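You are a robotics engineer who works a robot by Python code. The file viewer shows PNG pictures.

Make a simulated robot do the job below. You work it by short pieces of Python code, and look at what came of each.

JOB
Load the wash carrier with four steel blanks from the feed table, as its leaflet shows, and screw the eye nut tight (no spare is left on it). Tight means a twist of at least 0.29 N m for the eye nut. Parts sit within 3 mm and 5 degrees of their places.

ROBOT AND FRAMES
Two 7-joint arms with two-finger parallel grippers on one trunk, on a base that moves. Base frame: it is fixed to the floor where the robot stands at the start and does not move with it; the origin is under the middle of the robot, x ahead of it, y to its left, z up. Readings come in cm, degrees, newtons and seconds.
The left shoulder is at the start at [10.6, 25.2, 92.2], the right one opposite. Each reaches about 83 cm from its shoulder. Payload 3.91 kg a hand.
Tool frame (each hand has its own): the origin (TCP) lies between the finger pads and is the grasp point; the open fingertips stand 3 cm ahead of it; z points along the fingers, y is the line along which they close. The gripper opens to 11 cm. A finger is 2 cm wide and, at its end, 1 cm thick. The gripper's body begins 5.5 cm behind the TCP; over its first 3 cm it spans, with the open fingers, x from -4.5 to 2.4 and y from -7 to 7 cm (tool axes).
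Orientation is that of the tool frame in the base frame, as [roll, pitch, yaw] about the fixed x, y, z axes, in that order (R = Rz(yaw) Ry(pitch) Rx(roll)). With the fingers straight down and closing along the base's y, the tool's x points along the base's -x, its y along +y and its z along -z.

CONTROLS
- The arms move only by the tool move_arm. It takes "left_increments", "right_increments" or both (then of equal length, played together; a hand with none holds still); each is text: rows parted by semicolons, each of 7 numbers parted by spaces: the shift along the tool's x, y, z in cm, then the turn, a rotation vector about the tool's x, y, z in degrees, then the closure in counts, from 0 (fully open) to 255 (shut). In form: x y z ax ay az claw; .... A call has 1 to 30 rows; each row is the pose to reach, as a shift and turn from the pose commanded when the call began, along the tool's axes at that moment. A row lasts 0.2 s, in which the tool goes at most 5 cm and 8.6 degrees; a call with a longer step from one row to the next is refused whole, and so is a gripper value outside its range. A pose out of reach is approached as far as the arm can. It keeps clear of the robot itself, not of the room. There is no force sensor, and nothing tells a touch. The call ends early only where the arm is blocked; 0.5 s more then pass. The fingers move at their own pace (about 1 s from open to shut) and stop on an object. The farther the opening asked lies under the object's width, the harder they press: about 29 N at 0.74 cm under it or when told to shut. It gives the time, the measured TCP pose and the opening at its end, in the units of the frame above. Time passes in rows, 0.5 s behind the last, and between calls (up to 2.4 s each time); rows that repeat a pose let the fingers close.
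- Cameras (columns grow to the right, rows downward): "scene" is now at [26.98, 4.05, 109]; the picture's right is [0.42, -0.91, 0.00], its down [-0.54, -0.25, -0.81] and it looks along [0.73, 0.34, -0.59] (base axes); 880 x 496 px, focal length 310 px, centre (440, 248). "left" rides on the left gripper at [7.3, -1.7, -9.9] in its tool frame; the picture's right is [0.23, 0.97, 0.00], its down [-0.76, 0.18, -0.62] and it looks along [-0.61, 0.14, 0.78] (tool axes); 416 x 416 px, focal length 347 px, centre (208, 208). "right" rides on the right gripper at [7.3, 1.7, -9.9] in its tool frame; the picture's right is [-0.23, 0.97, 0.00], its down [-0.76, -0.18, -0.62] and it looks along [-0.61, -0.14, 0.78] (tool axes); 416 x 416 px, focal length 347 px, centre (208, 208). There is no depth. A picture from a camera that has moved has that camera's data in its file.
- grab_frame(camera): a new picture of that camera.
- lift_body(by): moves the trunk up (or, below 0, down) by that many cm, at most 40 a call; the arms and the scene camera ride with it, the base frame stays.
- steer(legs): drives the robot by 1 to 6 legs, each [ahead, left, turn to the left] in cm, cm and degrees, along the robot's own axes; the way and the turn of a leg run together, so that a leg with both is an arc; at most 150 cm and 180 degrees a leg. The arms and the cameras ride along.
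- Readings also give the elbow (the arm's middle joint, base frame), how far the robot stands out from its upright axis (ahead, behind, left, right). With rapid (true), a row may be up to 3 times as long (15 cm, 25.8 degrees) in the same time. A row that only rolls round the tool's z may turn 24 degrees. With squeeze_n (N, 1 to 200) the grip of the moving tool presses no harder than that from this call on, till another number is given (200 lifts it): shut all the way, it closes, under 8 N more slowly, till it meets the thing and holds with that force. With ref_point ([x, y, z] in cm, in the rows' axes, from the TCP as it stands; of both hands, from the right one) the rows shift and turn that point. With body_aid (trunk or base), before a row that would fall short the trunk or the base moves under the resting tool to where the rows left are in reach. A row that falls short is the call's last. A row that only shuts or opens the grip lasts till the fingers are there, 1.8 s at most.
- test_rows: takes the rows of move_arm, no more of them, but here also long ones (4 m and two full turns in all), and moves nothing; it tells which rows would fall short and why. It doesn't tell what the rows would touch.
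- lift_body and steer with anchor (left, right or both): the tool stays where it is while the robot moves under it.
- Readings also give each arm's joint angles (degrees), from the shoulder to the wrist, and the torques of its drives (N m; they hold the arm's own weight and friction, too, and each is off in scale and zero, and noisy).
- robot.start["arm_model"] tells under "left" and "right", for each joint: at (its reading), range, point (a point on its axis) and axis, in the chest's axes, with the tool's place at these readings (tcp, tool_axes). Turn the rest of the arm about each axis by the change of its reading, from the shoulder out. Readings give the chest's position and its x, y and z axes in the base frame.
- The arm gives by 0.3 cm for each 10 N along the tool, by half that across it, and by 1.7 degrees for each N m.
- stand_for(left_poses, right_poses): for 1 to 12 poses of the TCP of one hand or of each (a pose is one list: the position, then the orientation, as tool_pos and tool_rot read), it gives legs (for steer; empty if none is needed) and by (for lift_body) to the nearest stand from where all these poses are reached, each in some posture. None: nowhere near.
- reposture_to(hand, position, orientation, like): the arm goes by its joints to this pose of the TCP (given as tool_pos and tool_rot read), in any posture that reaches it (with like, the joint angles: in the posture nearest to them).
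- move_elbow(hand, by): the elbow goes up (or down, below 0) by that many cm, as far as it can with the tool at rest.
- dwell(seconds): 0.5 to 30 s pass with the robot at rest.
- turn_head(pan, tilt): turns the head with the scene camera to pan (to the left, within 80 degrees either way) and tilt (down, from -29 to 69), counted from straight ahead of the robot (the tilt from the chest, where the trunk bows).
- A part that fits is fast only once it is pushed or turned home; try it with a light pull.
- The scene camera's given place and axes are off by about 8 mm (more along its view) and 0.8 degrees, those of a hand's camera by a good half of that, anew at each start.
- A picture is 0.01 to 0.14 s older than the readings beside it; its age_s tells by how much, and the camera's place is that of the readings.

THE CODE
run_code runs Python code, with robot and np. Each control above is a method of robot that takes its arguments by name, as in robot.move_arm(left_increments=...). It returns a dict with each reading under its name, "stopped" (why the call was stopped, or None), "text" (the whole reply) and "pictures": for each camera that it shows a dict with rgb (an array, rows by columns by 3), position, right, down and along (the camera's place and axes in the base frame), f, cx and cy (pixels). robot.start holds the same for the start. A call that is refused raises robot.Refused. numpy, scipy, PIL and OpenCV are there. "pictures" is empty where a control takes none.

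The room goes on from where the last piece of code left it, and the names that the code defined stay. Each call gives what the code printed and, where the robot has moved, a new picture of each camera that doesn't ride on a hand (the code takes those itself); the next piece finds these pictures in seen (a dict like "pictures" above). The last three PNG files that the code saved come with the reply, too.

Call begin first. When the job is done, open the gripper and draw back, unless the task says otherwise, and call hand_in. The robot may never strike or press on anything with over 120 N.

Request:
begin()

```text
The code runs in /workdir/runs/start0.
clock: 0.0
left_tool_pos: [37.75, 45.72, 86.33]
left_tool_rot: [180.0, 0.0, 180.0]
left_opening: 10.99
left_joint angles: [36.0, 86.9, 31.6, 121.7, 102.5, -115.0, 33.5]
left_joint torques: [5.75, 17.27, 7.54, -0.64, -0.03, -0.07, 0.04]
left_elbow: [12.93, 58.59, 91.82]
right_tool_pos: [46.67, -35.14, 100.03]
right_tool_rot: [179.9, 0.0, -179.9]
right_opening: 11.02
right_joint angles: [21.5, 129.8, 40.5, 99.6, 130.0, -97.3, 32.8]
right_joint torques: [9.84, 6.48, 4.22, -4.32, 0.03, 0.02, 0.05]
right_elbow: [20.02, -49.56, 113.08]
trunk travel left (down, up): [-18.3, 33.2]
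robot x, y, heading: [-0.08, -0.21, -0.0]
stands out: [51.8, 32.4, 65.3, 57.6]
chest position: [9.2, 0.0, 93.55]
chest axes: [[0.7662, 0.0, -0.6426], [0.0, 1.0, 0.0], [0.6426, 0.0, 0.7662]]
head pan, tilt: [25.0, 36.3]
at 0 s; pictures: scene
```

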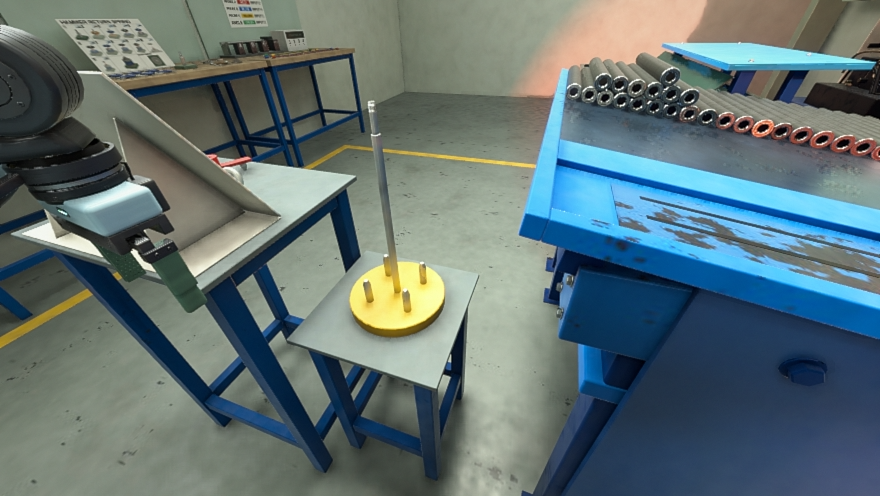

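```python
import numpy as np, json
from PIL import Image
print({k:v for k,v in robot.start.items() if k not in ('pictures',)})
def save(p,name,scale=1):
    im=Image.fromarray(p['rgb'])
    if scale!=1: im=im.resize((int(im.width*scale),int(im.height*scale)),Image.LANCZOS)
    im.save(name)
r=robot.turn_head(pan=60,tilt=25)
print(r['text'])
p=robot.grab_frame(camera='scene')['pictures']['scene']; save(p,'a.png',2)
r=robot.turn_head(pan=-20,tilt=25)
p=robot.grab_frame(camera='scene')['pictures']['scene']; save(p,'b.png',2)
print({k:v for k,v in p.items() if k!='rgb'})
```

```text
{'stopped': None, 'text': 'clock: 0.0\nleft_tool_pos: [37.75, 45.72, 86.33]\nleft_tool_rot: [180.0, 0.0, 180.0]\nleft_opening: 10.99\nleft_joint angles: [36.0, 86.9, 31.6, 121.7, 102.5, -115.0, 33.5]\nleft_joint torques: [5.75, 17.27, 7.54, -0.64, -0.03, -0.07, 0.04]\nleft_elbow: [12.93, 58.59, 91.82]\nright_tool_pos: [46.67, -35.14, 100.03]\nright_tool_rot: [179.9, 0.0, -179.9]\nright_opening: 11.02\nright_joint angles: [21.5, 129.8, 40.5, 99.6, 130.0, -97.3, 32.8]\nright_joint torques: [9.84, 6.48, 4.22, -4.32, 0.03, 0.02, 0.05]\nright_elbow: [20.02, -49.56, 113.08]\ntrunk travel left (down, up): [-18.3, 33.2]\nrobot x, y, heading: [-0.08, -0.21, -0.0]\nstands out: [51.8, 32.4, 65.3, 57.6]\nchest position: [9.2, 0.0, 93.55]\nchest axes: [[0.7662, 0.0, -0.6426], [0.0, 1.0, 0.0], [0.6426, 0.0, 0.7662]]\nhead pan, tilt: [25.0, 36.3]', 'clock': 0.0, 'left_tool_pos': [37.75, 45.72, 86.33], 'left_tool_rot': [180.0, 0.0, 180.0], 'left_opening': 10.99, 'left_joint angles': [36.0, 86.9, 31.6, 121.7, 102.5, -115.0, 33.5], 'left_joint torques': [5.75, 17.27, 7.54, -0.64, -0.03, -0.07, 0.04], 'left_elbow': [12.93, 58.59, 91.82], 'right_tool_pos': [46.67, -35.14, 100.03], 'right_tool_rot': [179.9, 0.0, -179.9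], 'right_opening': 11.02, 'right_joint angles': [21.5, 129.8, 40.5, 99.6, 130.0, -97.3, 32.8], 'right_joint torques': [9.84, 6.48, 4.22, -4.32, 0.03, 0.02, 0.05], 'right_elbow': [20.02, -49.56, 113.08], 'trunk travel left (down, up)': [-18.3, 33.2], 'robot x, y, heading': [-0.08, -0.21, -0.0], 'stands out': [51.8, 32.4, 65.3, 57.6], 'chest position': [9.2, 0.0, 93.55], 'chest axes': [[0.7662, 0.0, -0.6426], [0.0, 1.0, 0.0], [0.6426, 0.0, 0.7662]], 'head pan, tilt': [25.0, 36.3], 'arm_model': {'left': {'at': [36.0, 86.85, 31.55, 121.69, 102.48, -114.96, 33.48], 'range': [[-66.0, 170.0], [-23.0, 147.0], [-147.0, 147.0], [2.0, 144.0], [-164.0, 164.0], [-115.0, 115.0], [-172.0, 172.0]], 'point': [[2.0, 18.2, 0.0], [2.0, 25.2, 0.0], [2.32, 35.17, -0.44], [4.22, 58.52, 1.29], [7.94, 56.19, 10.59], [14.38, 45.75, 27.49], [17.91, 45.75, 23.28]], 'axis': [[0.0, -1.0, 0.0], [0.809, 0.0, 0.5878], [-0.0323, -0.9985, 0.0444], [0.9235, -0.0468, -0.3808], [-0.3083, 0.5001, -0.8092], [-0.4226, -0.8341, -0.3545], [-0.6426, -0.0001, 0.7662]], 'slides': [False, False, False, False, False, False, False], 'tcp': [26.59, 45.75, 12.93], 'tool_axes': [[-0.7662, 0.0, -0.6426], [-0.0001, 1.0, 0.0001], [0.6426, 0.0001, -0.7662]]}, 'right': {'at': [21.48, 129.76, 40.51, 99.56, 129.97, -97.27, 32.78], 'range': [[-66.0, 170.0], [-23.0, 147.0], [-147.0, 147.0], [2.0, 144.0], [-164.0, 164.0], [-115.0, 115.0], [-172.0, 172.0]], 'point': [[2.0, -18.2, 0.0], [2.0, -25.2, 0.0], [-0.34, -32.87, 5.94], [-4.22, -49.54, 22.04], [0.82, -46.32, 30.4], [12.44, -35.1, 43.64], [15.98, -35.09, 39.43]], 'axis': [[0.0, -1.0, 0.0], [-0.9306, 0.0, -0.3661], [-0.2342, -0.7687, 0.5952], [-0.8184, 0.4863, 0.3061], [0.5563, 0.5373, 0.6338], [0.4155, -0.8405, 0.3478], [0.6434, 0.0013, -0.7655]], 'slides': [False, False, False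, False, False, False, False], 'tcp': [24.66, -35.07, 29.09], 'tool_axes': [[-0.7655, -0.0006, -0.6434], [-0.0013, 1.0, 0.0006], [0.6434, 0.0013, -0.7655]]}}}
clock: 1.4
left_tool_pos: [37.75, 45.72, 86.33]
left_tool_rot: [180.0, 0.0, 180.0]
left_opening: 10.99
left_joint angles: [36.0, 86.9, 31.5, 121.7, 102.5, -115.0, 33.5]
left_joint torques: [5.94, 17.8, 7.04, -0.88, -0.03, -0.04, 0.02]
left_elbow: [12.93, 58.59, 91.82]
right_tool_pos: [46.67, -35.14, 100.04]
right_tool_rot: [179.9, 0.0, -179.9]
right_opening: 11.02
right_joint angles: [21.5, 129.8, 40.5, 99.6, 130.0, -97.3, 32.8]
right_joint torques: [9.87, 6.57, 4.07, -4.24, 0.03, 0.0, 0.01]
right_elbow: [20.02, -49.56, 113.08]
trunk travel left (down, up): [-18.3, 33.2]
robot x, y, heading: [-0.08, -0.21, -0.0]
stands out: [51.8, 32.4, 65.3, 57.6]
chest position: [9.2, 0.0, 93.55]
chest axes: [[0.7662, 0.0, -0.6426], [0.0, 1.0, 0.0], [0.6426, 0.0, 0.7662]]
head pan, tilt: [60.0, 25.1]
{'position': array([ 27.85,  -3.45, 110.94]), 'right': array([-0.34  , -0.9404,  0.    ]), 'down': array([-0.3988,  0.1442, -0.9056]), 'along': array([ 0.8517, -0.3079, -0.424 ]), 'f': 310.0, 'cx': 440.0, 'cy': 248.0, 'age_s': 0.046}
at 3 s; pictures: scene, a.png, b.png
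```

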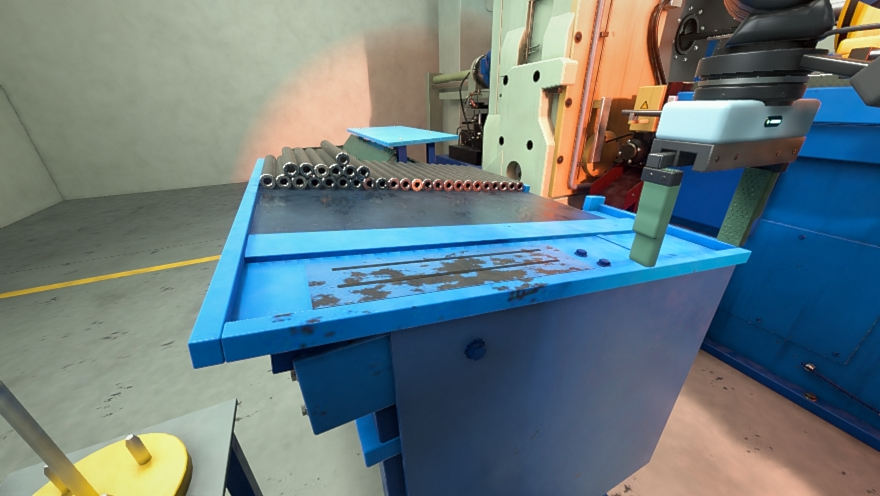

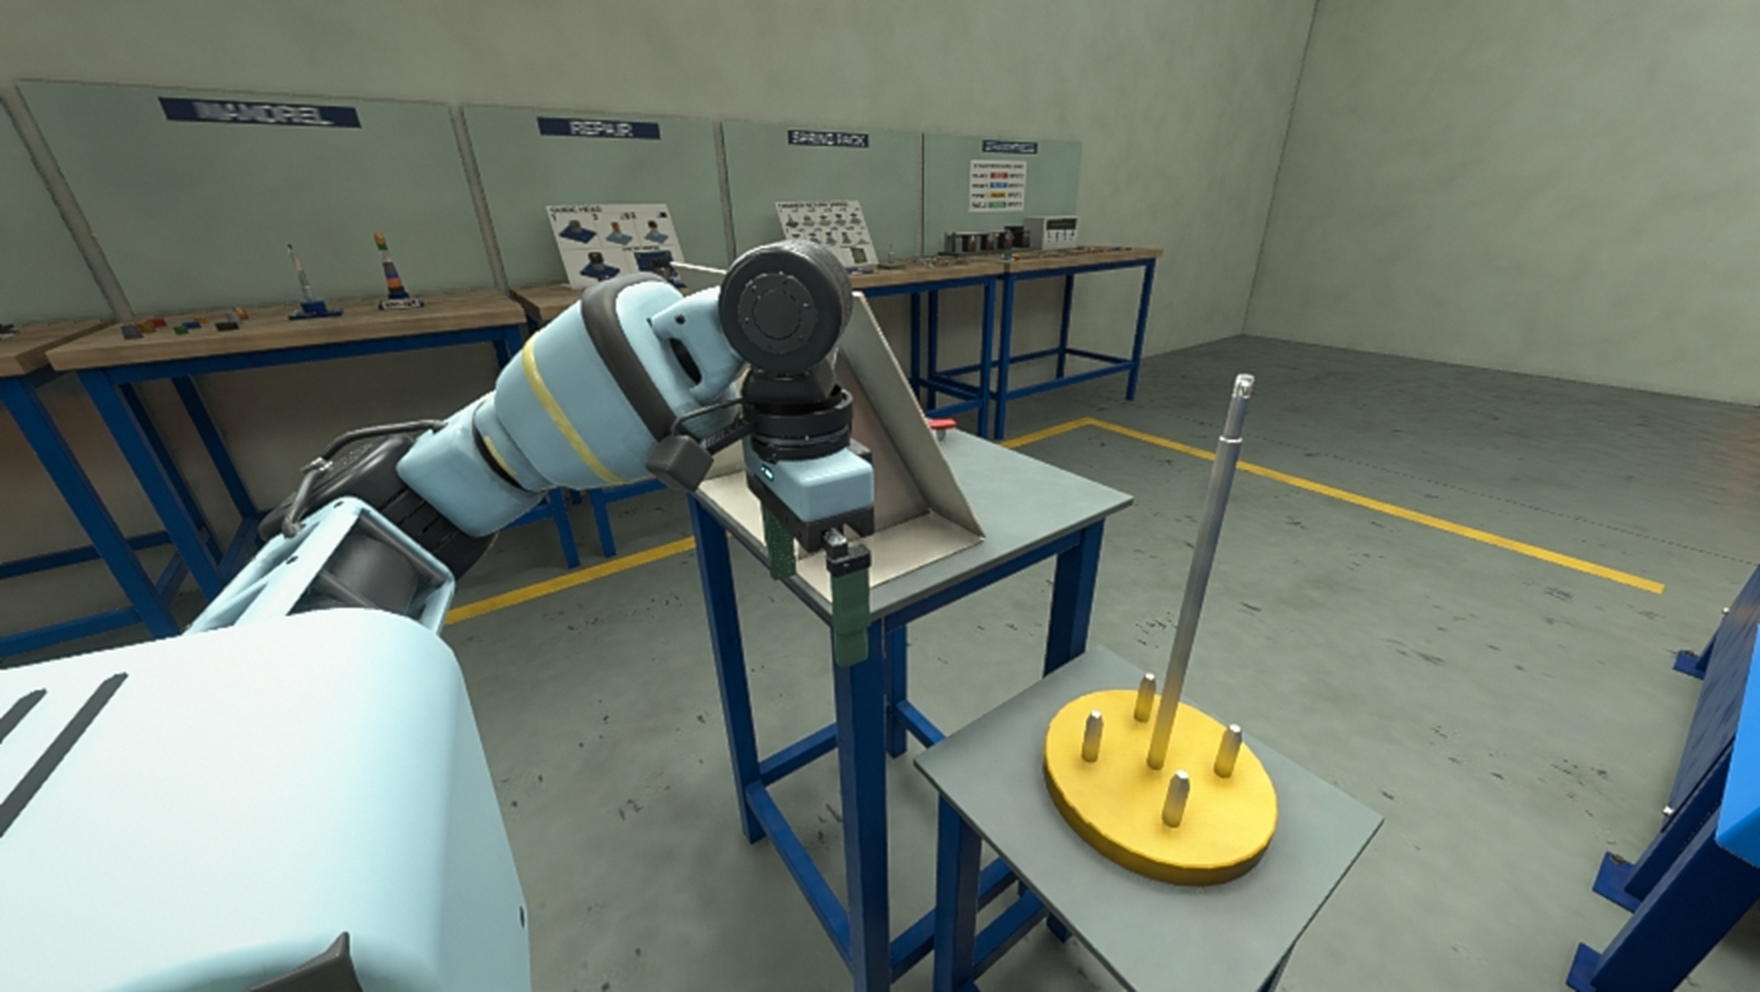

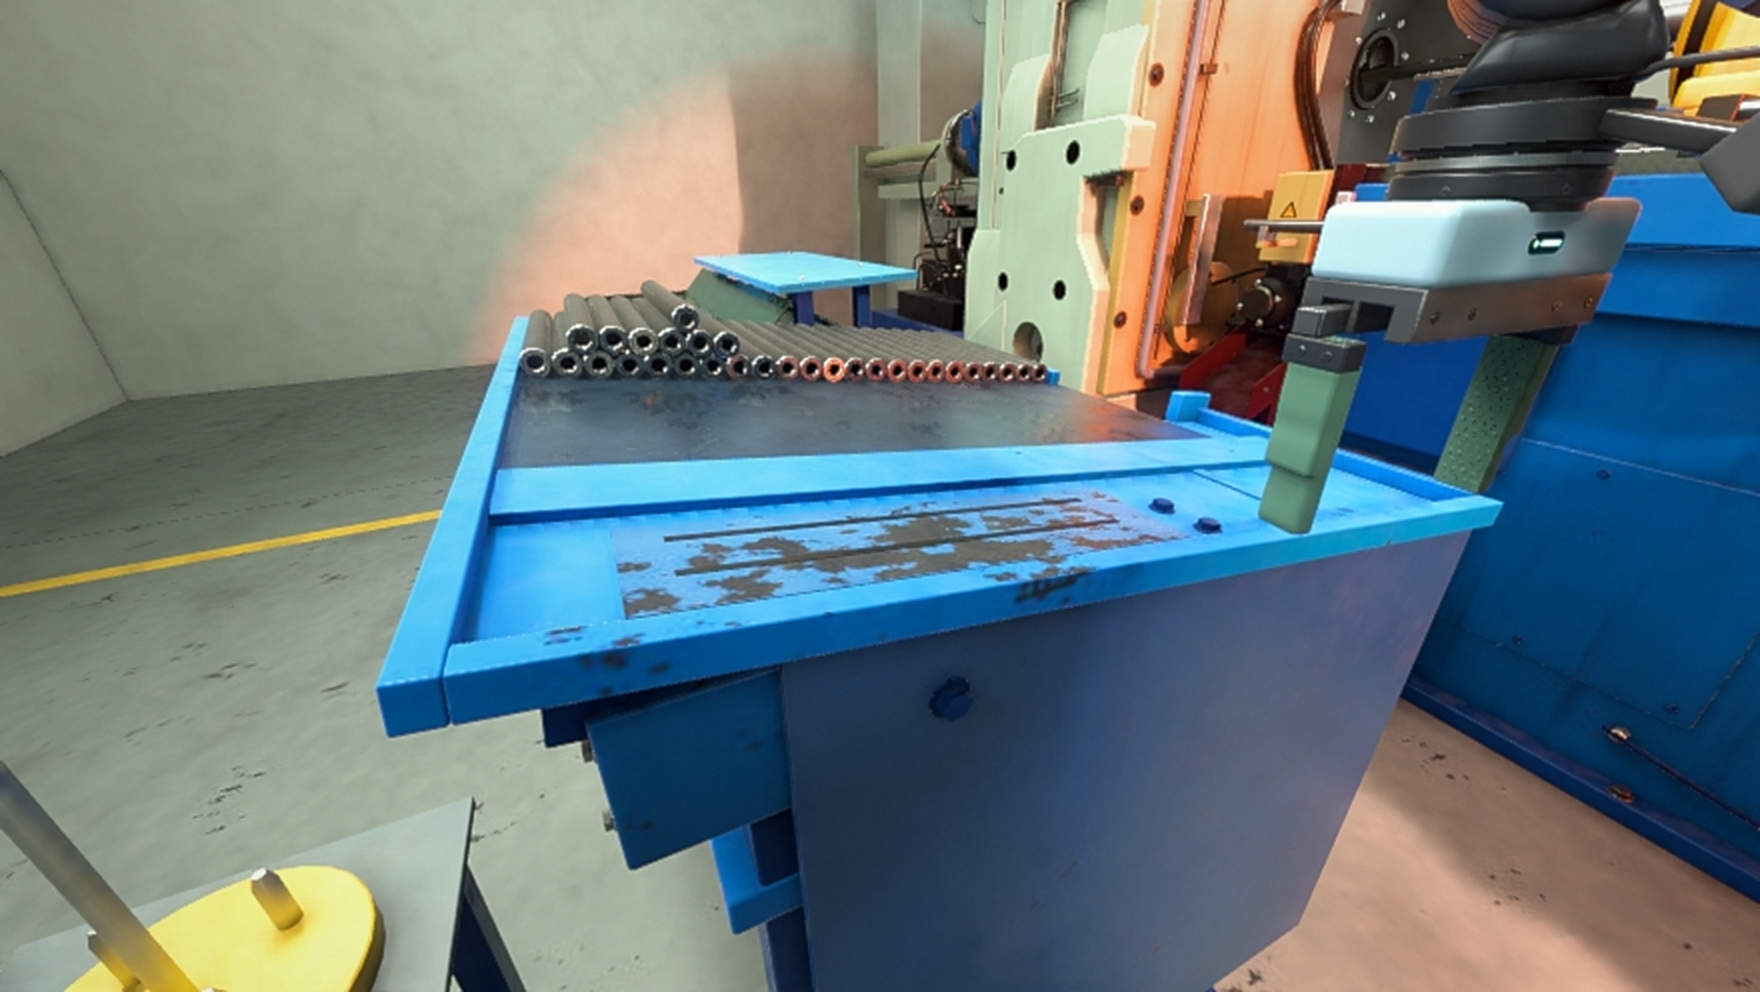

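```python
from scipy.spatial.transform import Rotation as Rot
import cv2
P={}
P['start']=robot.start['pictures']['scene']
def grab(cam,name=None,scale=2,fn=None):
    r=robot.grab_frame(camera=cam); p=r['pictures'][cam]
    if name: P[name]=p
    if fn: save(p,fn,scale)
    return p
def ray(p,u,v):
    d=np.array(p['along'])+(u-p['cx'])/p['f']*np.array(p['right'])+(v-p['cy'])/p['f']*np.array(p['down'])
    return np.array(p['position'],float),d/np.linalg.norm(d)
def onz(p,u,v,z):
    o,d=ray(p,u,v); return o+d*(z-o[2])/d[2]
def proj(p,X):
    d=np.array(X,float)-p['position']; z=d@p['along']
    return np.array([p['cx']+p['f']*(d@p['right'])/z,p['cy']+p['f']*(d@p['down'])/z])
def tri(obs):
    A=np.zeros((3,3));b=np.zeros(3)
    for p,u,v in obs:
        if isinstance(p,str): p=P[p]
        o,d=ray(p,u,v);M=np.eye(3)-np.outer(d,d);A+=M;b+=M@o
    X=np.linalg.solve(A,b)
    err=[np.round(proj(P[p] if isinstance(p,str) else p,X)-[u,v],1).tolist() for p,u,v in obs]
    return np.round(X,2),err
def crop(p,box,fn,scale=4):
    if isinstance(p,str): p=P[p]
    im=Image.fromarray(p['rgb']).crop(box)
    im=im.resize((int(im.width*scale),int(im.height*scale)),Image.BICUBIC); im.save(fn)
def brief(r):
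    for k in ['stopped','clock','left_tool_pos','left_tool_rot','left_opening','left_joint angles','right_tool_pos','right_tool_rot','right_opening','right_joint angles','robot x, y, heading','chest position','trunk travel left (down, up)','stands out']:
        print(k,r.get(k))
r=robot.lift_body(by=30); brief(r)
robot.turn_head(pan=40,tilt=40)
p=grab('scene','hi1',2,'a.png')
print({k:v for k,v in p.items() if k!='rgb'})
robot.turn_head(pan=-5,tilt=35)
p=grab('scene','hi2',2,'b.png')
print({k:v for k,v in p.items() if k!='rgb'})
```

```text
stopped None
clock 7.5
left_tool_pos [37.63, 45.72, 116.37]
left_tool_rot [179.9, -0.1, 180.0]
left_opening 10.99
left_joint angles [4.6, 113.5, 15.9, 108.7, 113.2, -86.8, 23.4]
right_tool_pos [46.73, -34.92, 129.76]
right_tool_rot [179.9, -0.1, -179.8]
right_opening 11.02
right_joint angles [-12.2, 140.8, 36.5, 83.3, 133.5, -92.5, 22.6]
robot x, y, heading [-0.08, -0.21, -0.0]
chest position [1.11, 0.02, 123.17]
trunk travel left (down, up) [-48.3, 3.2]
stands out [51.5, 28.0, 63.0, 52.8]
{'position': array([ 12.69,   5.99, 141.05]), 'right': array([ 0.6436, -0.7654,  0.    ]), 'down': array([-0.4918, -0.4136, -0.7662]), 'along': array([ 0.5864,  0.4931, -0.6426]), 'f': 310.0, 'cx': 440.0, 'cy': 248.0, 'age_s': 0.028}
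{'position': array([ 15.19,  -0.85, 141.87]), 'right': array([-0.0886, -0.9961,  0.    ]), 'down': array([-0.572 ,  0.0509, -0.8187]), 'along': array([ 0.8155, -0.0726, -0.5742]), 'f': 310.0, 'cx': 440.0, 'cy': 248.0, 'age_s': 0.041}
at 11 s; pictures: scene, a.png, b.png
```

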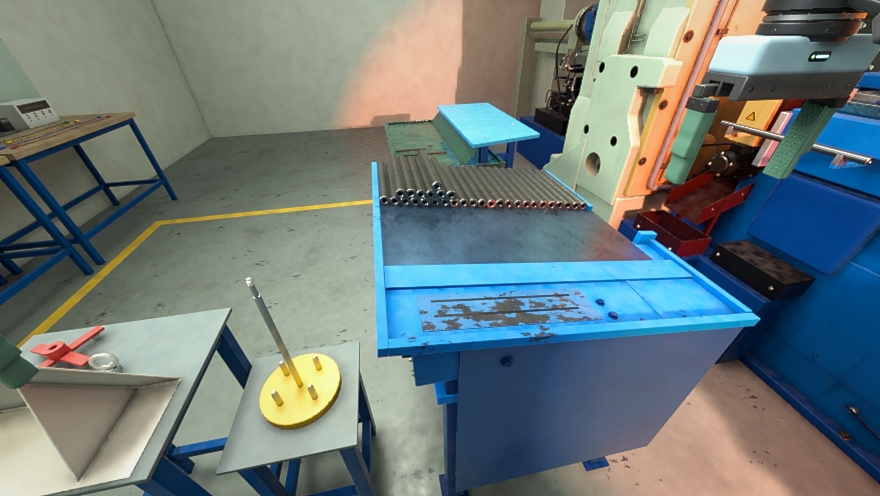

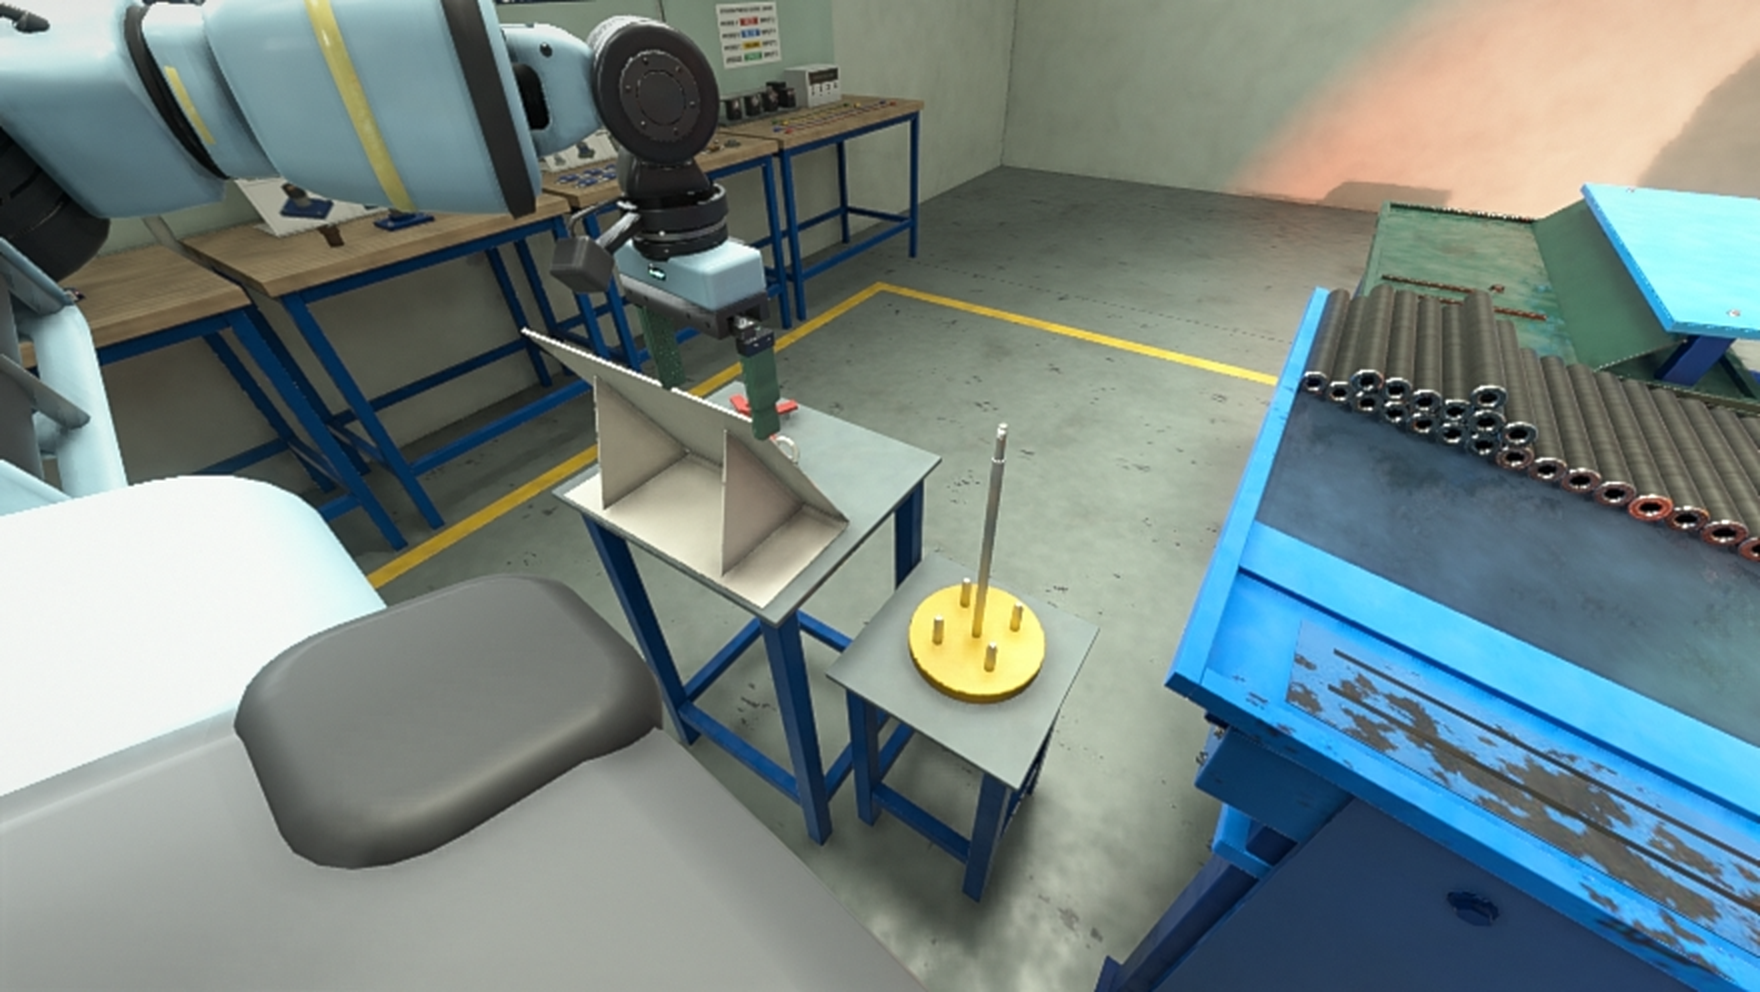

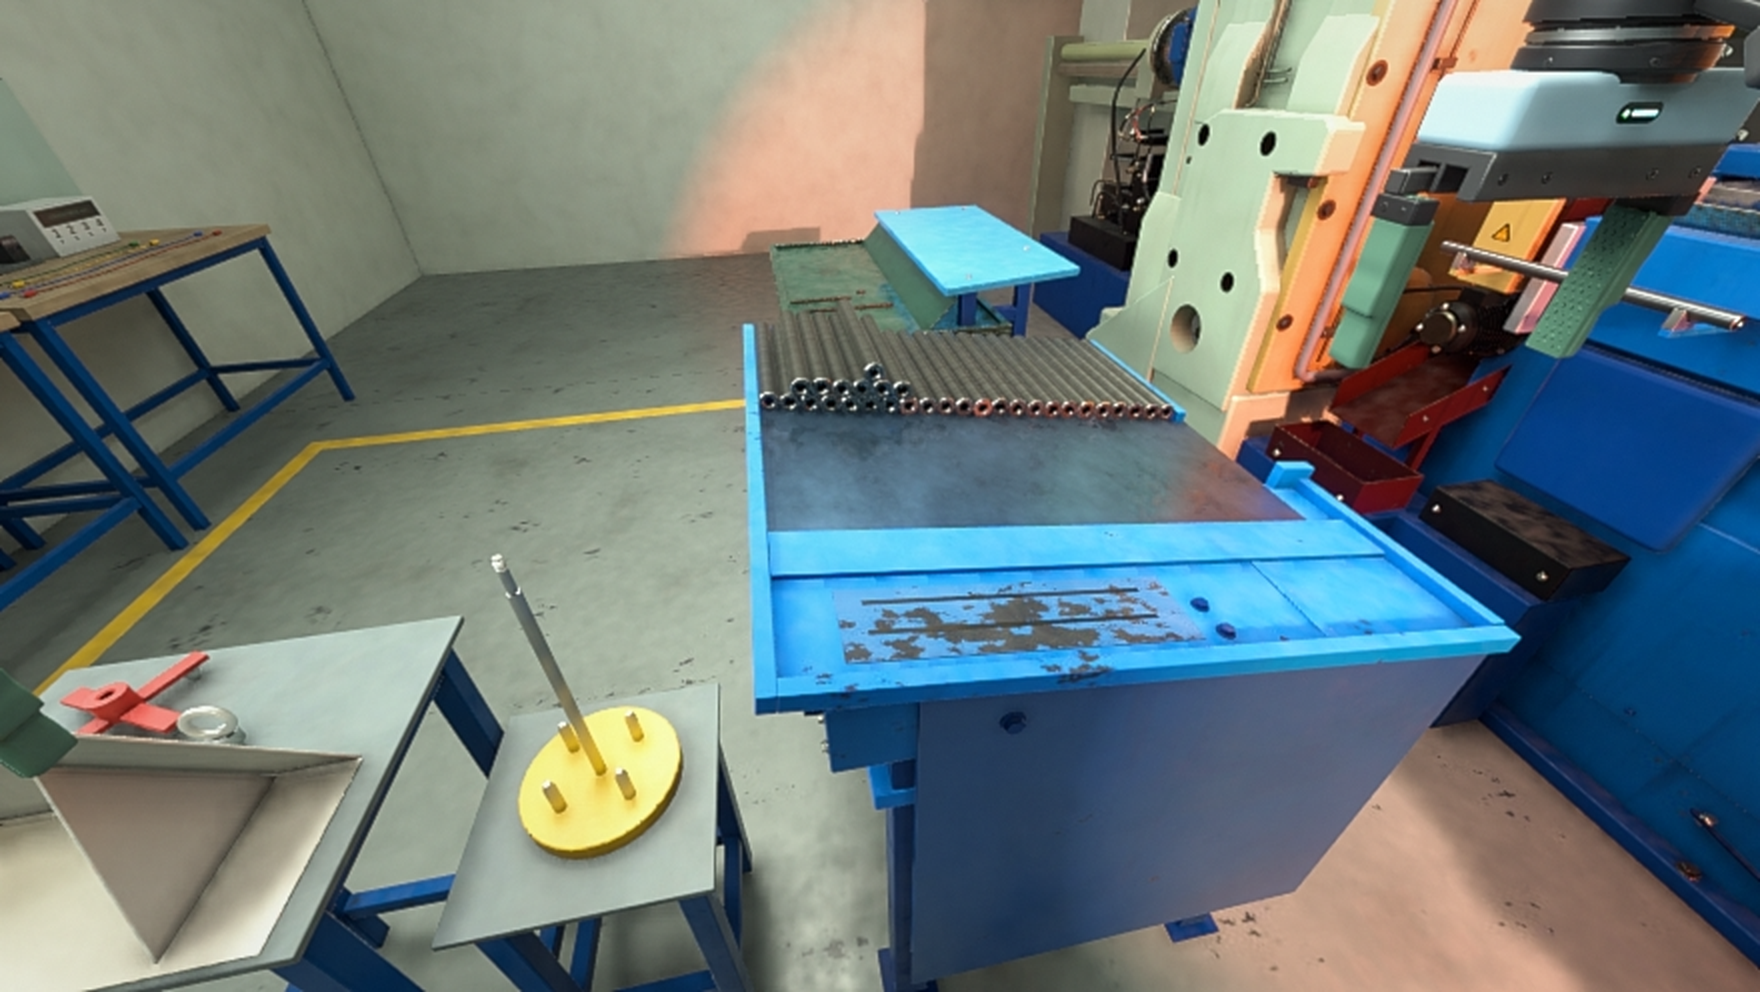

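```python
T=lambda n,*o: print(n,*tri(o))
T('rod top',('start',371,102),('hi1',501,213),('hi2',248.5,279))
T('rod base',('start',397,291),('hi1',488.5,317.5),('hi2',300,386))
T('stool near-left',('start',287,340),('hi1',414,338),('hi2',217,473))
T('stool near-right',('start',437,389),('hi1',510,394),('hi2',357,446))
T('stool far-right',('start',479,274),('hi1',549,314),('hi2',359,342))
T('table far-right',('start',356,177),('hi1',470,230),('hi2',231,308))
T('table near-right',('start',203,291),('hi1',388,312),('hi2',148,478))
T('table near-left',('start',11,234),('hi1',277,246))
T('feed near-left',('start',520,231),('hi1',583,340),('hi2',378,351))
T('feed far-left',('start',563,68),('hi1',657,145),('hi2',372,162))
T('blank1 near',('start',573,91),('hi1',657.5,191),('hi2',384,200))
T('blank top near',('start',671,75),('hi1',744,198),('hi2',436,185))
T('leaflet bottom right',('start',280,216),('hi1',424,261),('hi2',181,379))
T('leaflet top left',('start',78,70),('hi1',262,165))
for nm,(u,v) in dict(y1=(158,222),y2=(370,202),y3=(20,345),b1=(175,200),b2=(92,272),c=(211,137)).items():
    print(nm,onz(P['hi2'],u,v,0).round())
for nm,(u,v) in dict(b1=(201,274),b2=(218,263),b3=(456,128),b4=(400,160)).items():
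    print(nm,onz(P['hi1'],u,v,0).round())
```

```text
rod top [69.16 35.13 99.12] [[1.3, -1.5], [-2.5, 2.9], [0.5, -3.0]]
rod base [67.13 33.03 62.21] [[0.0, -1.8], [-2.2, 3.1], [1.2, -3.2]]
stool near-left [49.   47.56 58.61] [[-0.7, -0.8], [-1.7, 2.0], [2.1, -3.7]]
stool near-right [48.43 14.77 66.94] [[-1.5, -3.0], [-0.8, 5.3], [-0.2, -4.2]]
stool far-right [83.17 19.68 59.15] [[0.2, -1.1], [-1.6, 3.0], [0.1, -2.7]]
table far-right [81.74 51.67 78.97] [[0.3, -0.8], [-1.5, 2.1], [0.6, -2.3]]
table near-right [41.48 47.85 78.26] [[-0.9, -0.4], [-1.8, 2.2], [2.5, -4.9]]
table near-left [36.98 94.57 77.91] [[2.7, -2.5], [-1.2, 1.4]]
feed near-left [52.77  7.34 92.96] [[3.4, -1.3], [-3.6, 1.3], [0.7, -1.9]]
feed far-left [146.8   16.59  96.76] [[0.1, -0.3], [-1.2, 2.5], [-0.2, -2.0]]
blank1 near [111.25   9.32  96.09] [[1.8, -0.9], [-3.8, 3.0], [0.4, -2.6]]
blank top near [112.7   -8.42 100.06] [[0.8, -0.8], [-3.9, 3.0], [0.7, -2.3]]
leaflet bottom right [59.9  52.34 79.69] [[0.2, -1.0], [-1.5, 2.9], [0.6, -3.8]]
leaflet top left [ 50.94  95.63 101.94] [[-65.1, 1.4], [29.4, -4.6]]
y1 [280. 232.   0.]
y2 [304.  45.   0.]
y3 [144. 220.   0.]
b1 [326. 244.   0.]
b2 [209. 233.   0.]
c [563. 325.   0.]
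b1 [ 22. 215.   0.]
b2 [ 34. 218.   0.]
b3 [343. 256.   0.]
b4 [226. 241.   0.]
at 11 s; pictures: none, as the robot has not moved
```

```python
import time
S={}
def upd(r):
    for k,v in r.items():
        if k not in('pictures','text'): S[k]=v
    return r
def rpy2R(a): return Rot.from_euler('xyz',a,degrees=True).as_matrix()
def R2rpy(R): return Rot.from_matrix(R).as_euler('xyz',degrees=True)
def pose(h): return np.array(S[h+'_tool_pos'],float),rpy2R(S[h+'_tool_rot'])
CL={'left':0,'right':0}
def mkrows(h,wps,step=4.0,astep=7.5,start=None):
    p0,R0=start if start is not None else pose(h)
    rows=[];pp,Rp=p0,R0
    for w in wps:
        p,R=w[0],w[1]; c=w[2] if len(w)>2 and w[2] is not None else CL[h]
        p=pp if p is None else np.array(p,float); R=Rp if R is None else R
        rv=Rot.from_matrix(Rp.T@R).as_rotvec()
        n=int(max(1,np.ceil(np.linalg.norm(p-pp)/step),np.ceil(np.degrees(np.linalg.norm(rv))/astep)))
        for i in range(1,n+1):
            pi=pp+(p-pp)*i/n; Ri=Rp@Rot.from_rotvec(rv*i/n).as_matrix()
            rows.append(list(R0.T@(pi-p0))+list(np.degrees(Rot.from_matrix(R0.T@Ri).as_rotvec()))+[c])
        pp,Rp=p,R
    return rows
def fmt(rows): return '; '.join(' '.join('%.3f'%x for x in r[:6])+' %d'%r[6] for r in rows)
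def st(h):
    print(h,S[h+'_tool_pos'],S[h+'_tool_rot'],'open',S[h+'_opening'],'q',S[h+'_joint angles'],'elb',S[h+'_elbow'],'stopped',S.get('stopped'))
def go(h,p=None,R=None,c=None,step=4.0,astep=7.5,quiet=False,**kw):
    if c is not None: CL[h]=c
    p0,R0=pose(h)
    p=p0 if p is None else np.array(p,float); R=R0 if R is None else R
    while True:
        rows=mkrows(h,[(p,R,CL[h])],step,astep)
        last=len(rows)<=30
        r=upd(robot.move_arm(**{h+'_increments':fmt(rows[:30])},**kw))
        if last or r['stopped']: break
    if not quiet or r['stopped']: st(h)
    return r
def test(h,wps):
    rows=mkrows(h,wps,step=100,astep=45)
    r=robot.test_rows(**{h+'_increments':fmt(rows)}); print(r['text']); return r
upd(robot.turn_head(pan=80,tilt=35))
p=grab('scene','hi3',2,'a.png')
DOWN=rpy2R([180,0,180])
test('left',[([36,20,116],DOWN)])
test('right',[([36,-20,116],DOWN)])
```

```text
every row is in reach
every row is in reach
at 13 s; pictures: scene, a.png
```

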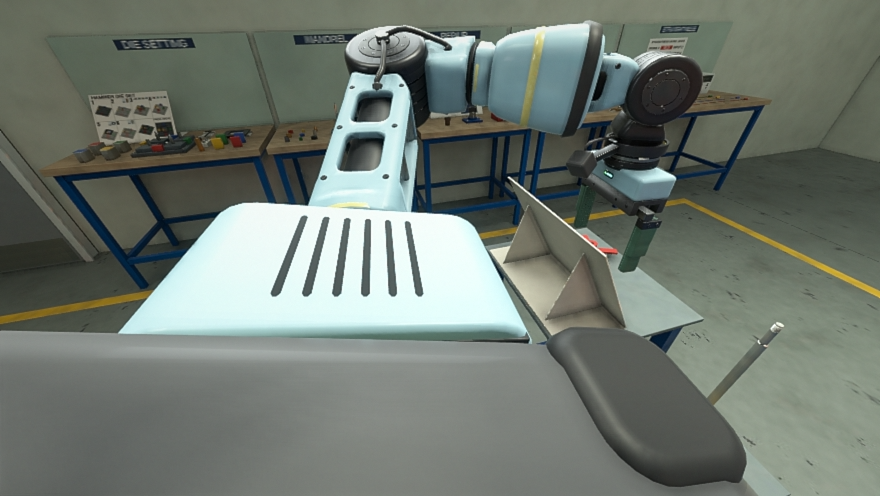

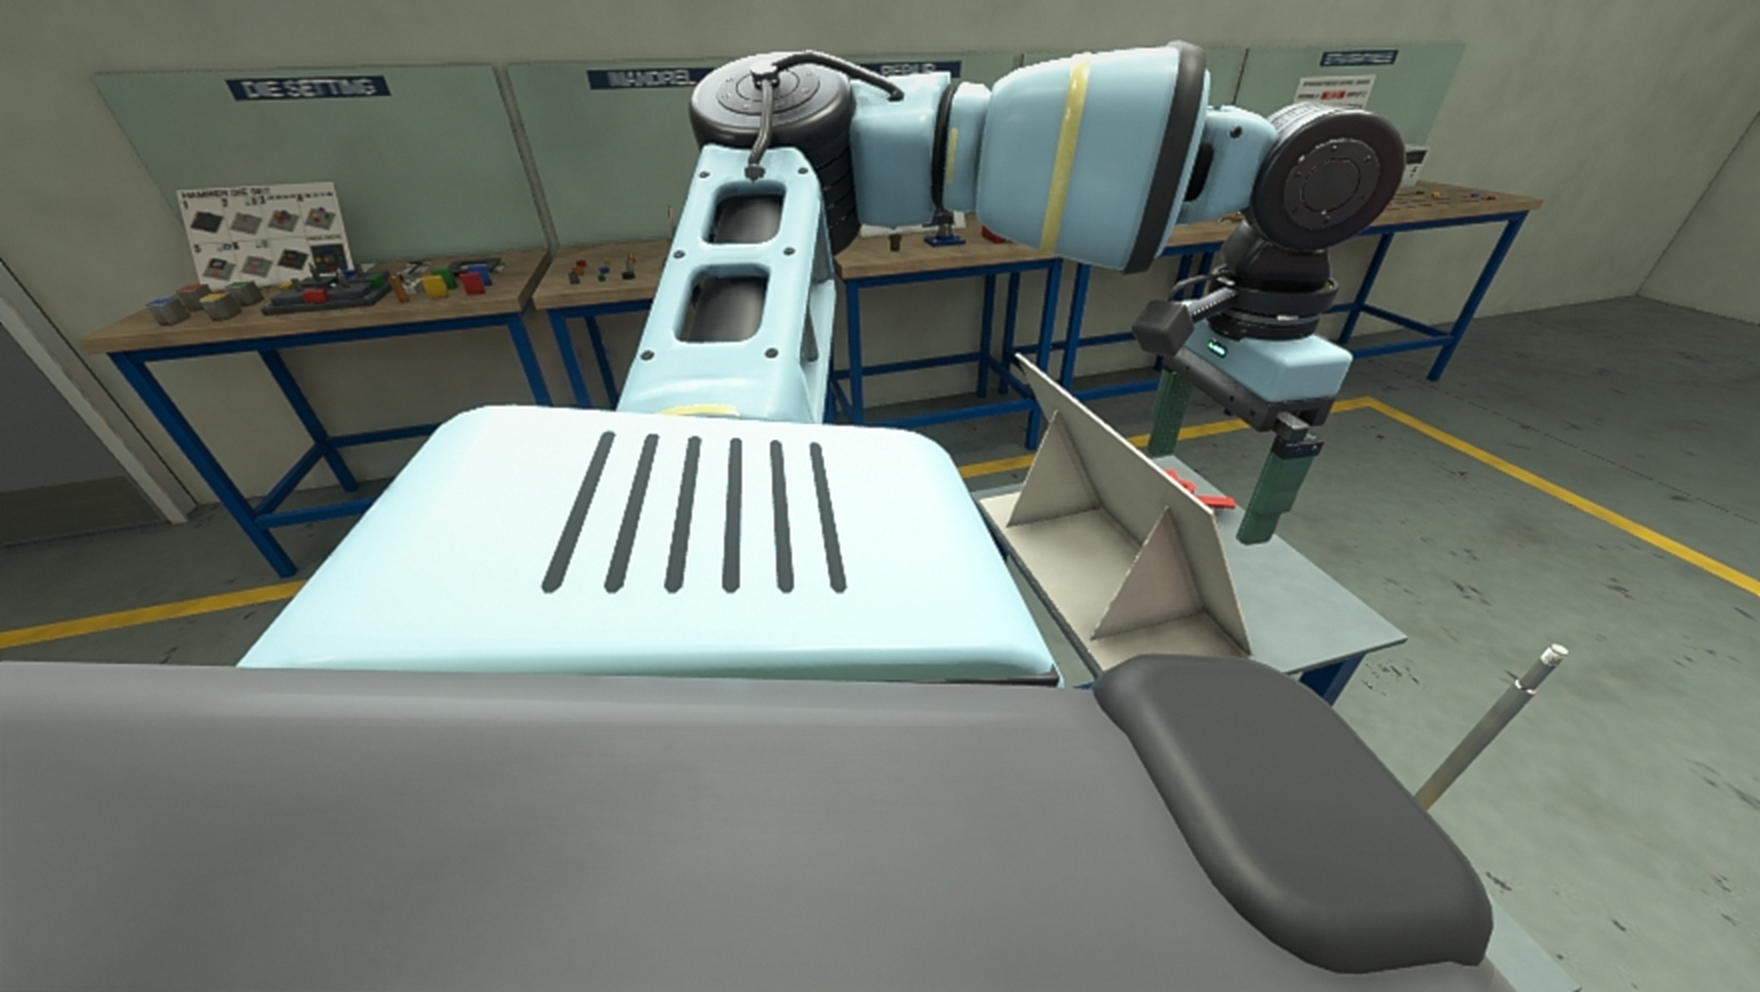

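```python
upd(robot.turn_head(pan=0,tilt=40))
r=upd(robot.steer(legs=[[0,0,90]])); brief(r)
p=grab('scene','t1',2,'a.png')
```

```text
stopped None
clock 18.7
left_tool_pos [-45.04, 38.49, 116.42]
left_tool_rot [180.0, 0.0, -91.0]
left_opening 10.99
left_joint angles [4.8, 113.4, 15.9, 108.7, 113.2, -86.8, 23.4]
right_tool_pos [35.81, 45.88, 129.85]
right_tool_rot [179.8, 0.1, -90.8]
right_opening 11.02
right_joint angles [-12.1, 140.8, 36.6, 83.3, 133.5, -92.6, 22.6]
robot x, y, heading [0.1, 0.05, 89.3]
chest position [-0.02, 1.06, 123.23]
trunk travel left (down, up) [-48.0, 3.4]
stands out [51.5, 28.0, 63.1, 52.8]
at 19 s; pictures: scene, a.png
```

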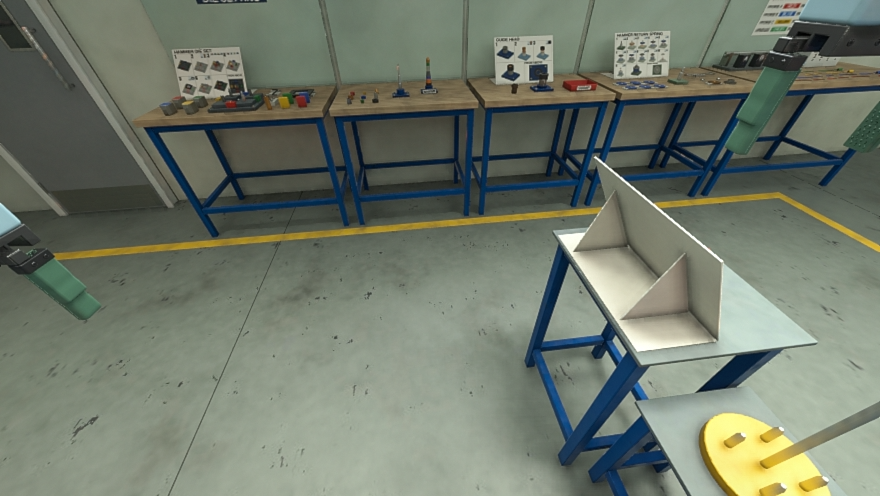

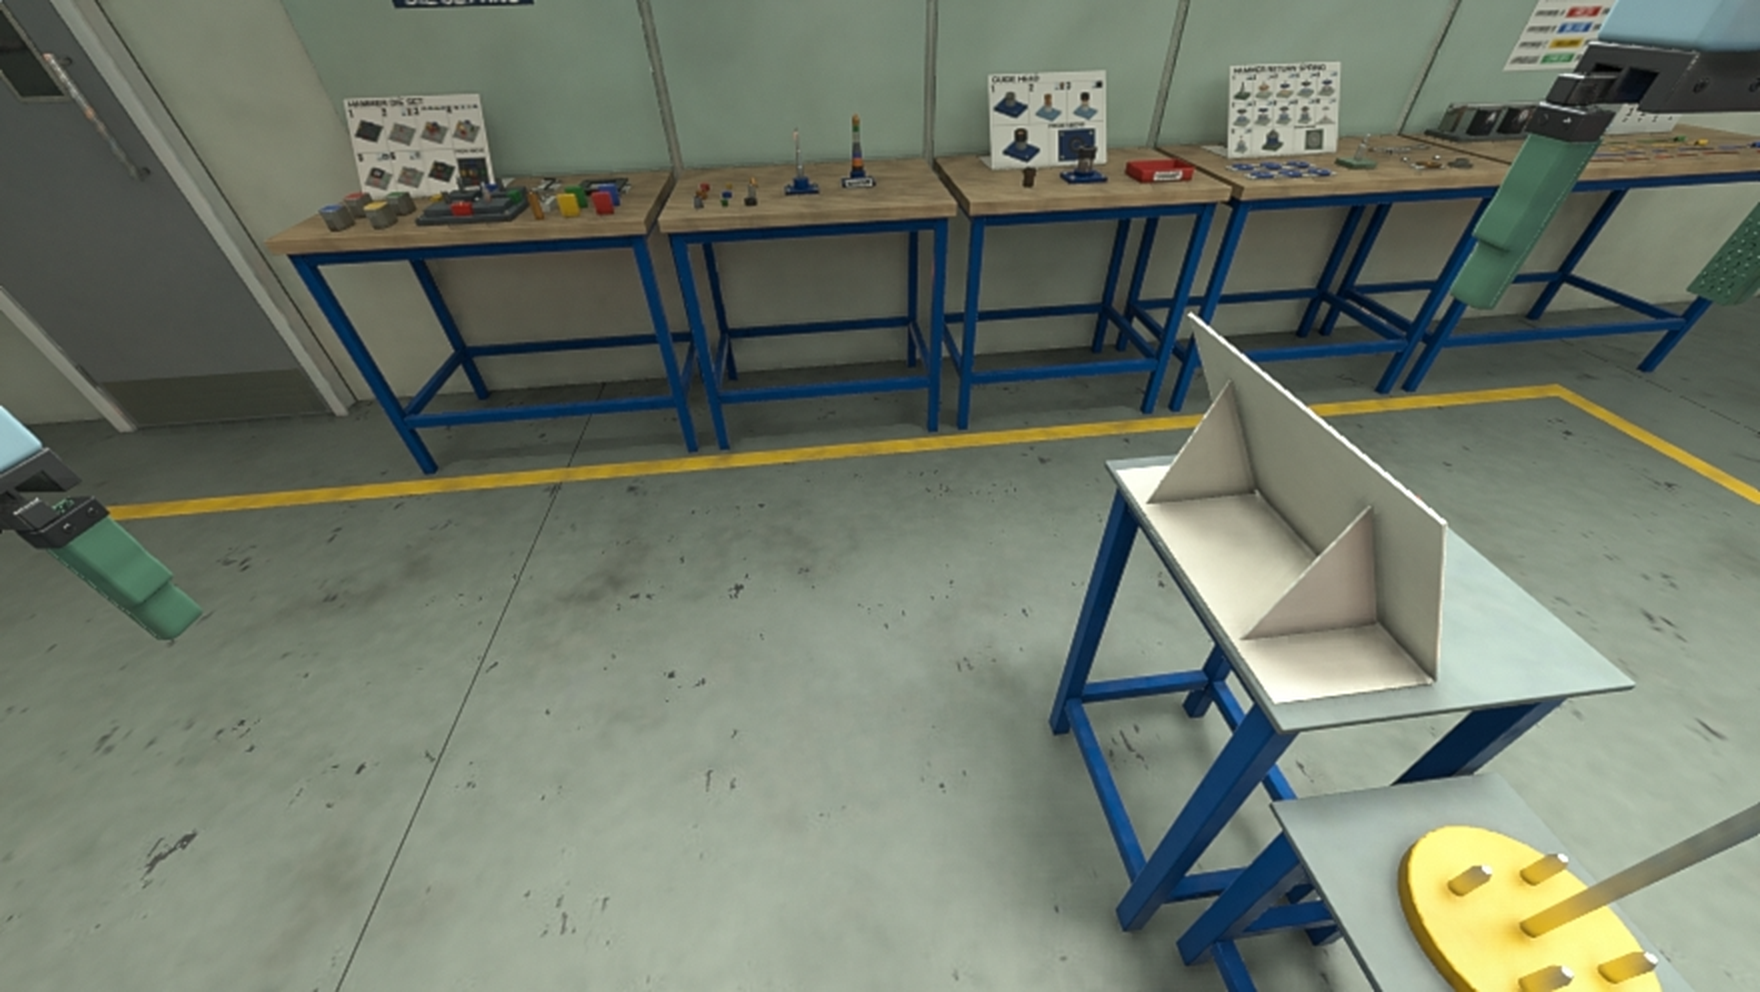

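```python
def hd(): return S['robot x, y, heading'][2]
def Rz(a): return Rot.from_euler('z',a,degrees=True).as_matrix()
def rb(p):
    x,y,h=S['robot x, y, heading']; return Rz(h)@np.array(p,float)+[x,y,0]
def drive(x,y,h=None,**kw):
    x0,y0,h0=S['robot x, y, heading']
    d=Rz(h0).T@np.array([x-x0,y-y0,0.]); legs=[]
    if np.linalg.norm(d)>0.3:
        n=int(np.ceil(np.linalg.norm(d)/140)); legs+= [[d[0]/n,d[1]/n,0]]*n
    if h is not None:
        dh=(h-h0+180)%360-180
        if abs(dh)>0.2: legs.append([0,0,dh])
    r=upd(robot.steer(legs=[[float(a) for a in l] for l in legs],**kw)); print('at',S['robot x, y, heading'],r['stopped']); return r
go('left',rb([40,28,120]),Rz(hd())@DOWN)
go('right',rb([40,-28,120]),Rz(hd())@DOWN)
print(S['stands out'])
drive(-14,25)
drive(-18,148,5)
p=grab('scene','t2',2,'a.png')
```

```text
left [-27.41, 40.4, 119.9] [179.9, 0.0, -91.0] open 10.99 q [-10.9, 135.6, 36.8, 112.9, 128.1, -77.0, 43.3] elb [-46.94, 17.24, 144.4] stopped None
right [28.81, 39.86, 120.01] [179.8, 0.2, -90.9] open 11.02 q [-14.3, 133.8, 41.4, 112.1, 125.8, -79.3, 45.0] elb [48.2, 16.03, 142.79] stopped None
[45.6, 28.0, 55.2, 55.9]
at [-13.57, 25.19, 88.9] None
at [-18.65, 149.64, 5.0] None
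at 34 s; pictures: scene, a.png
```

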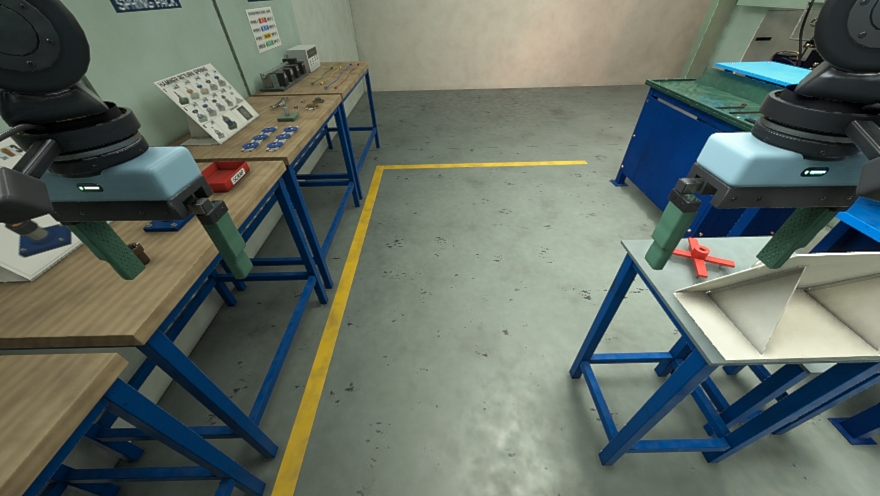

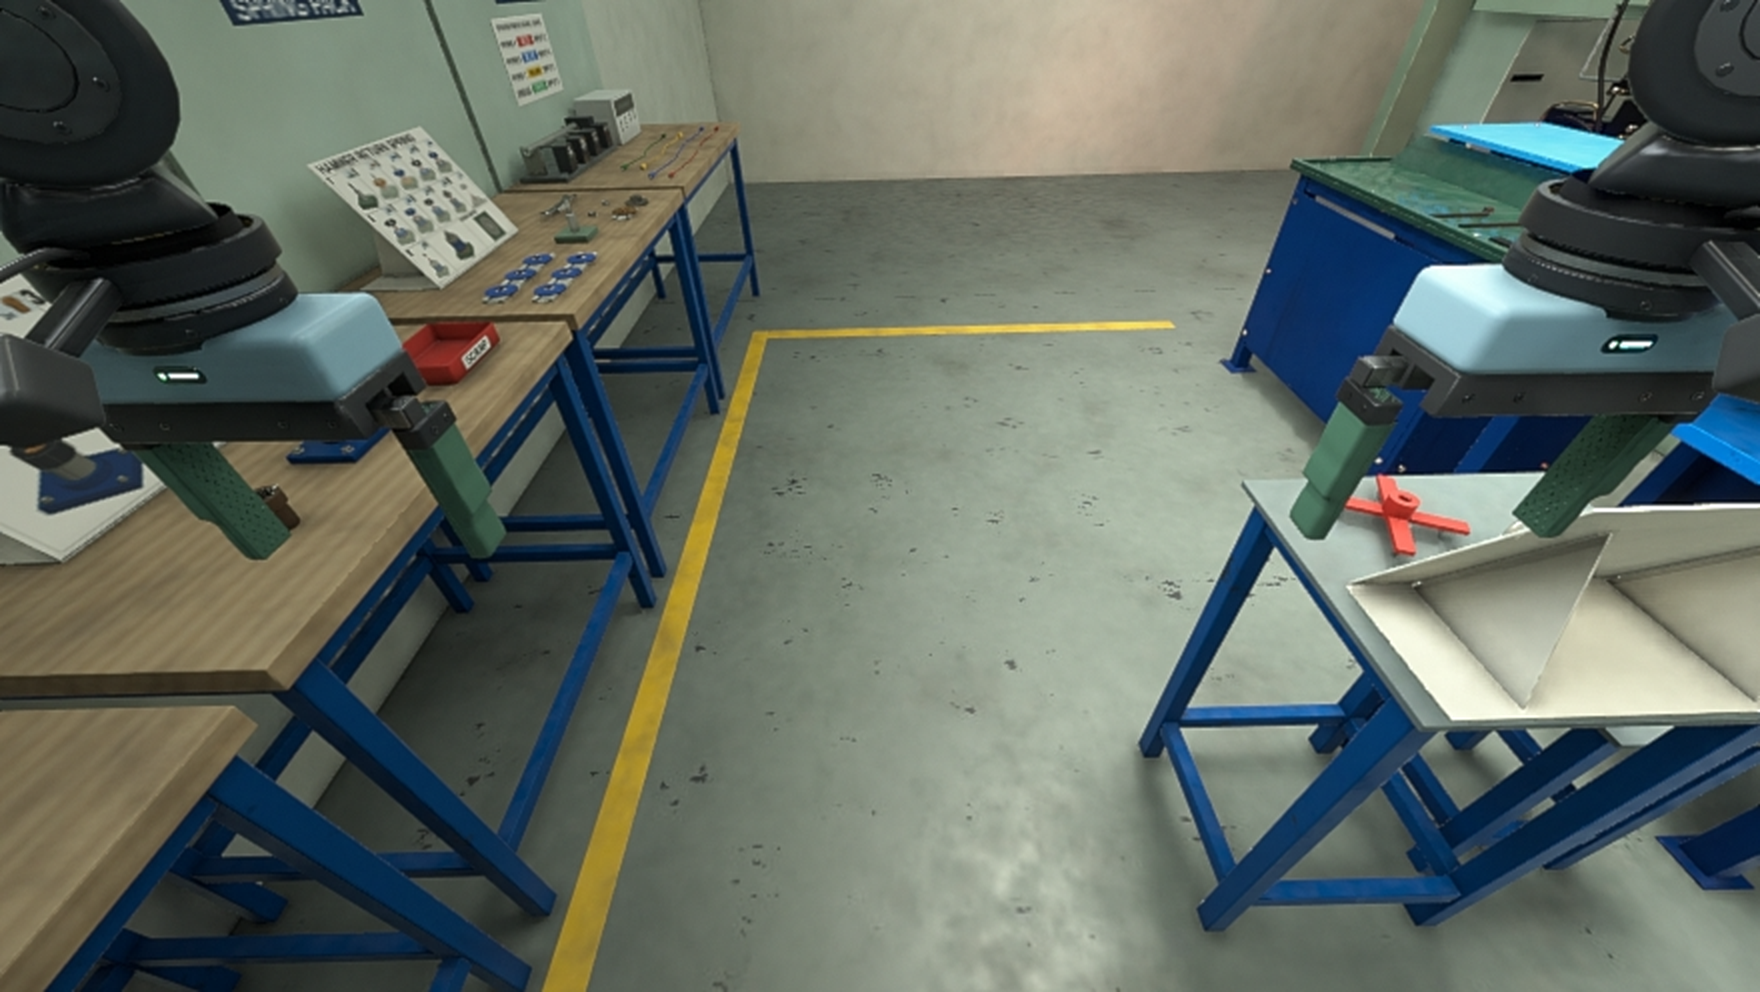

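```python
drive(135,158,-85)
p=grab('scene','t3',2,'a.png')
drive(138,85,-175)
p=grab('scene','t4',2,'b.png')
```

```text
at [135.16, 157.77, -84.5] None
at [137.53, 85.3, -175.3] None
at 53 s; pictures: scene, a.png, b.png
```

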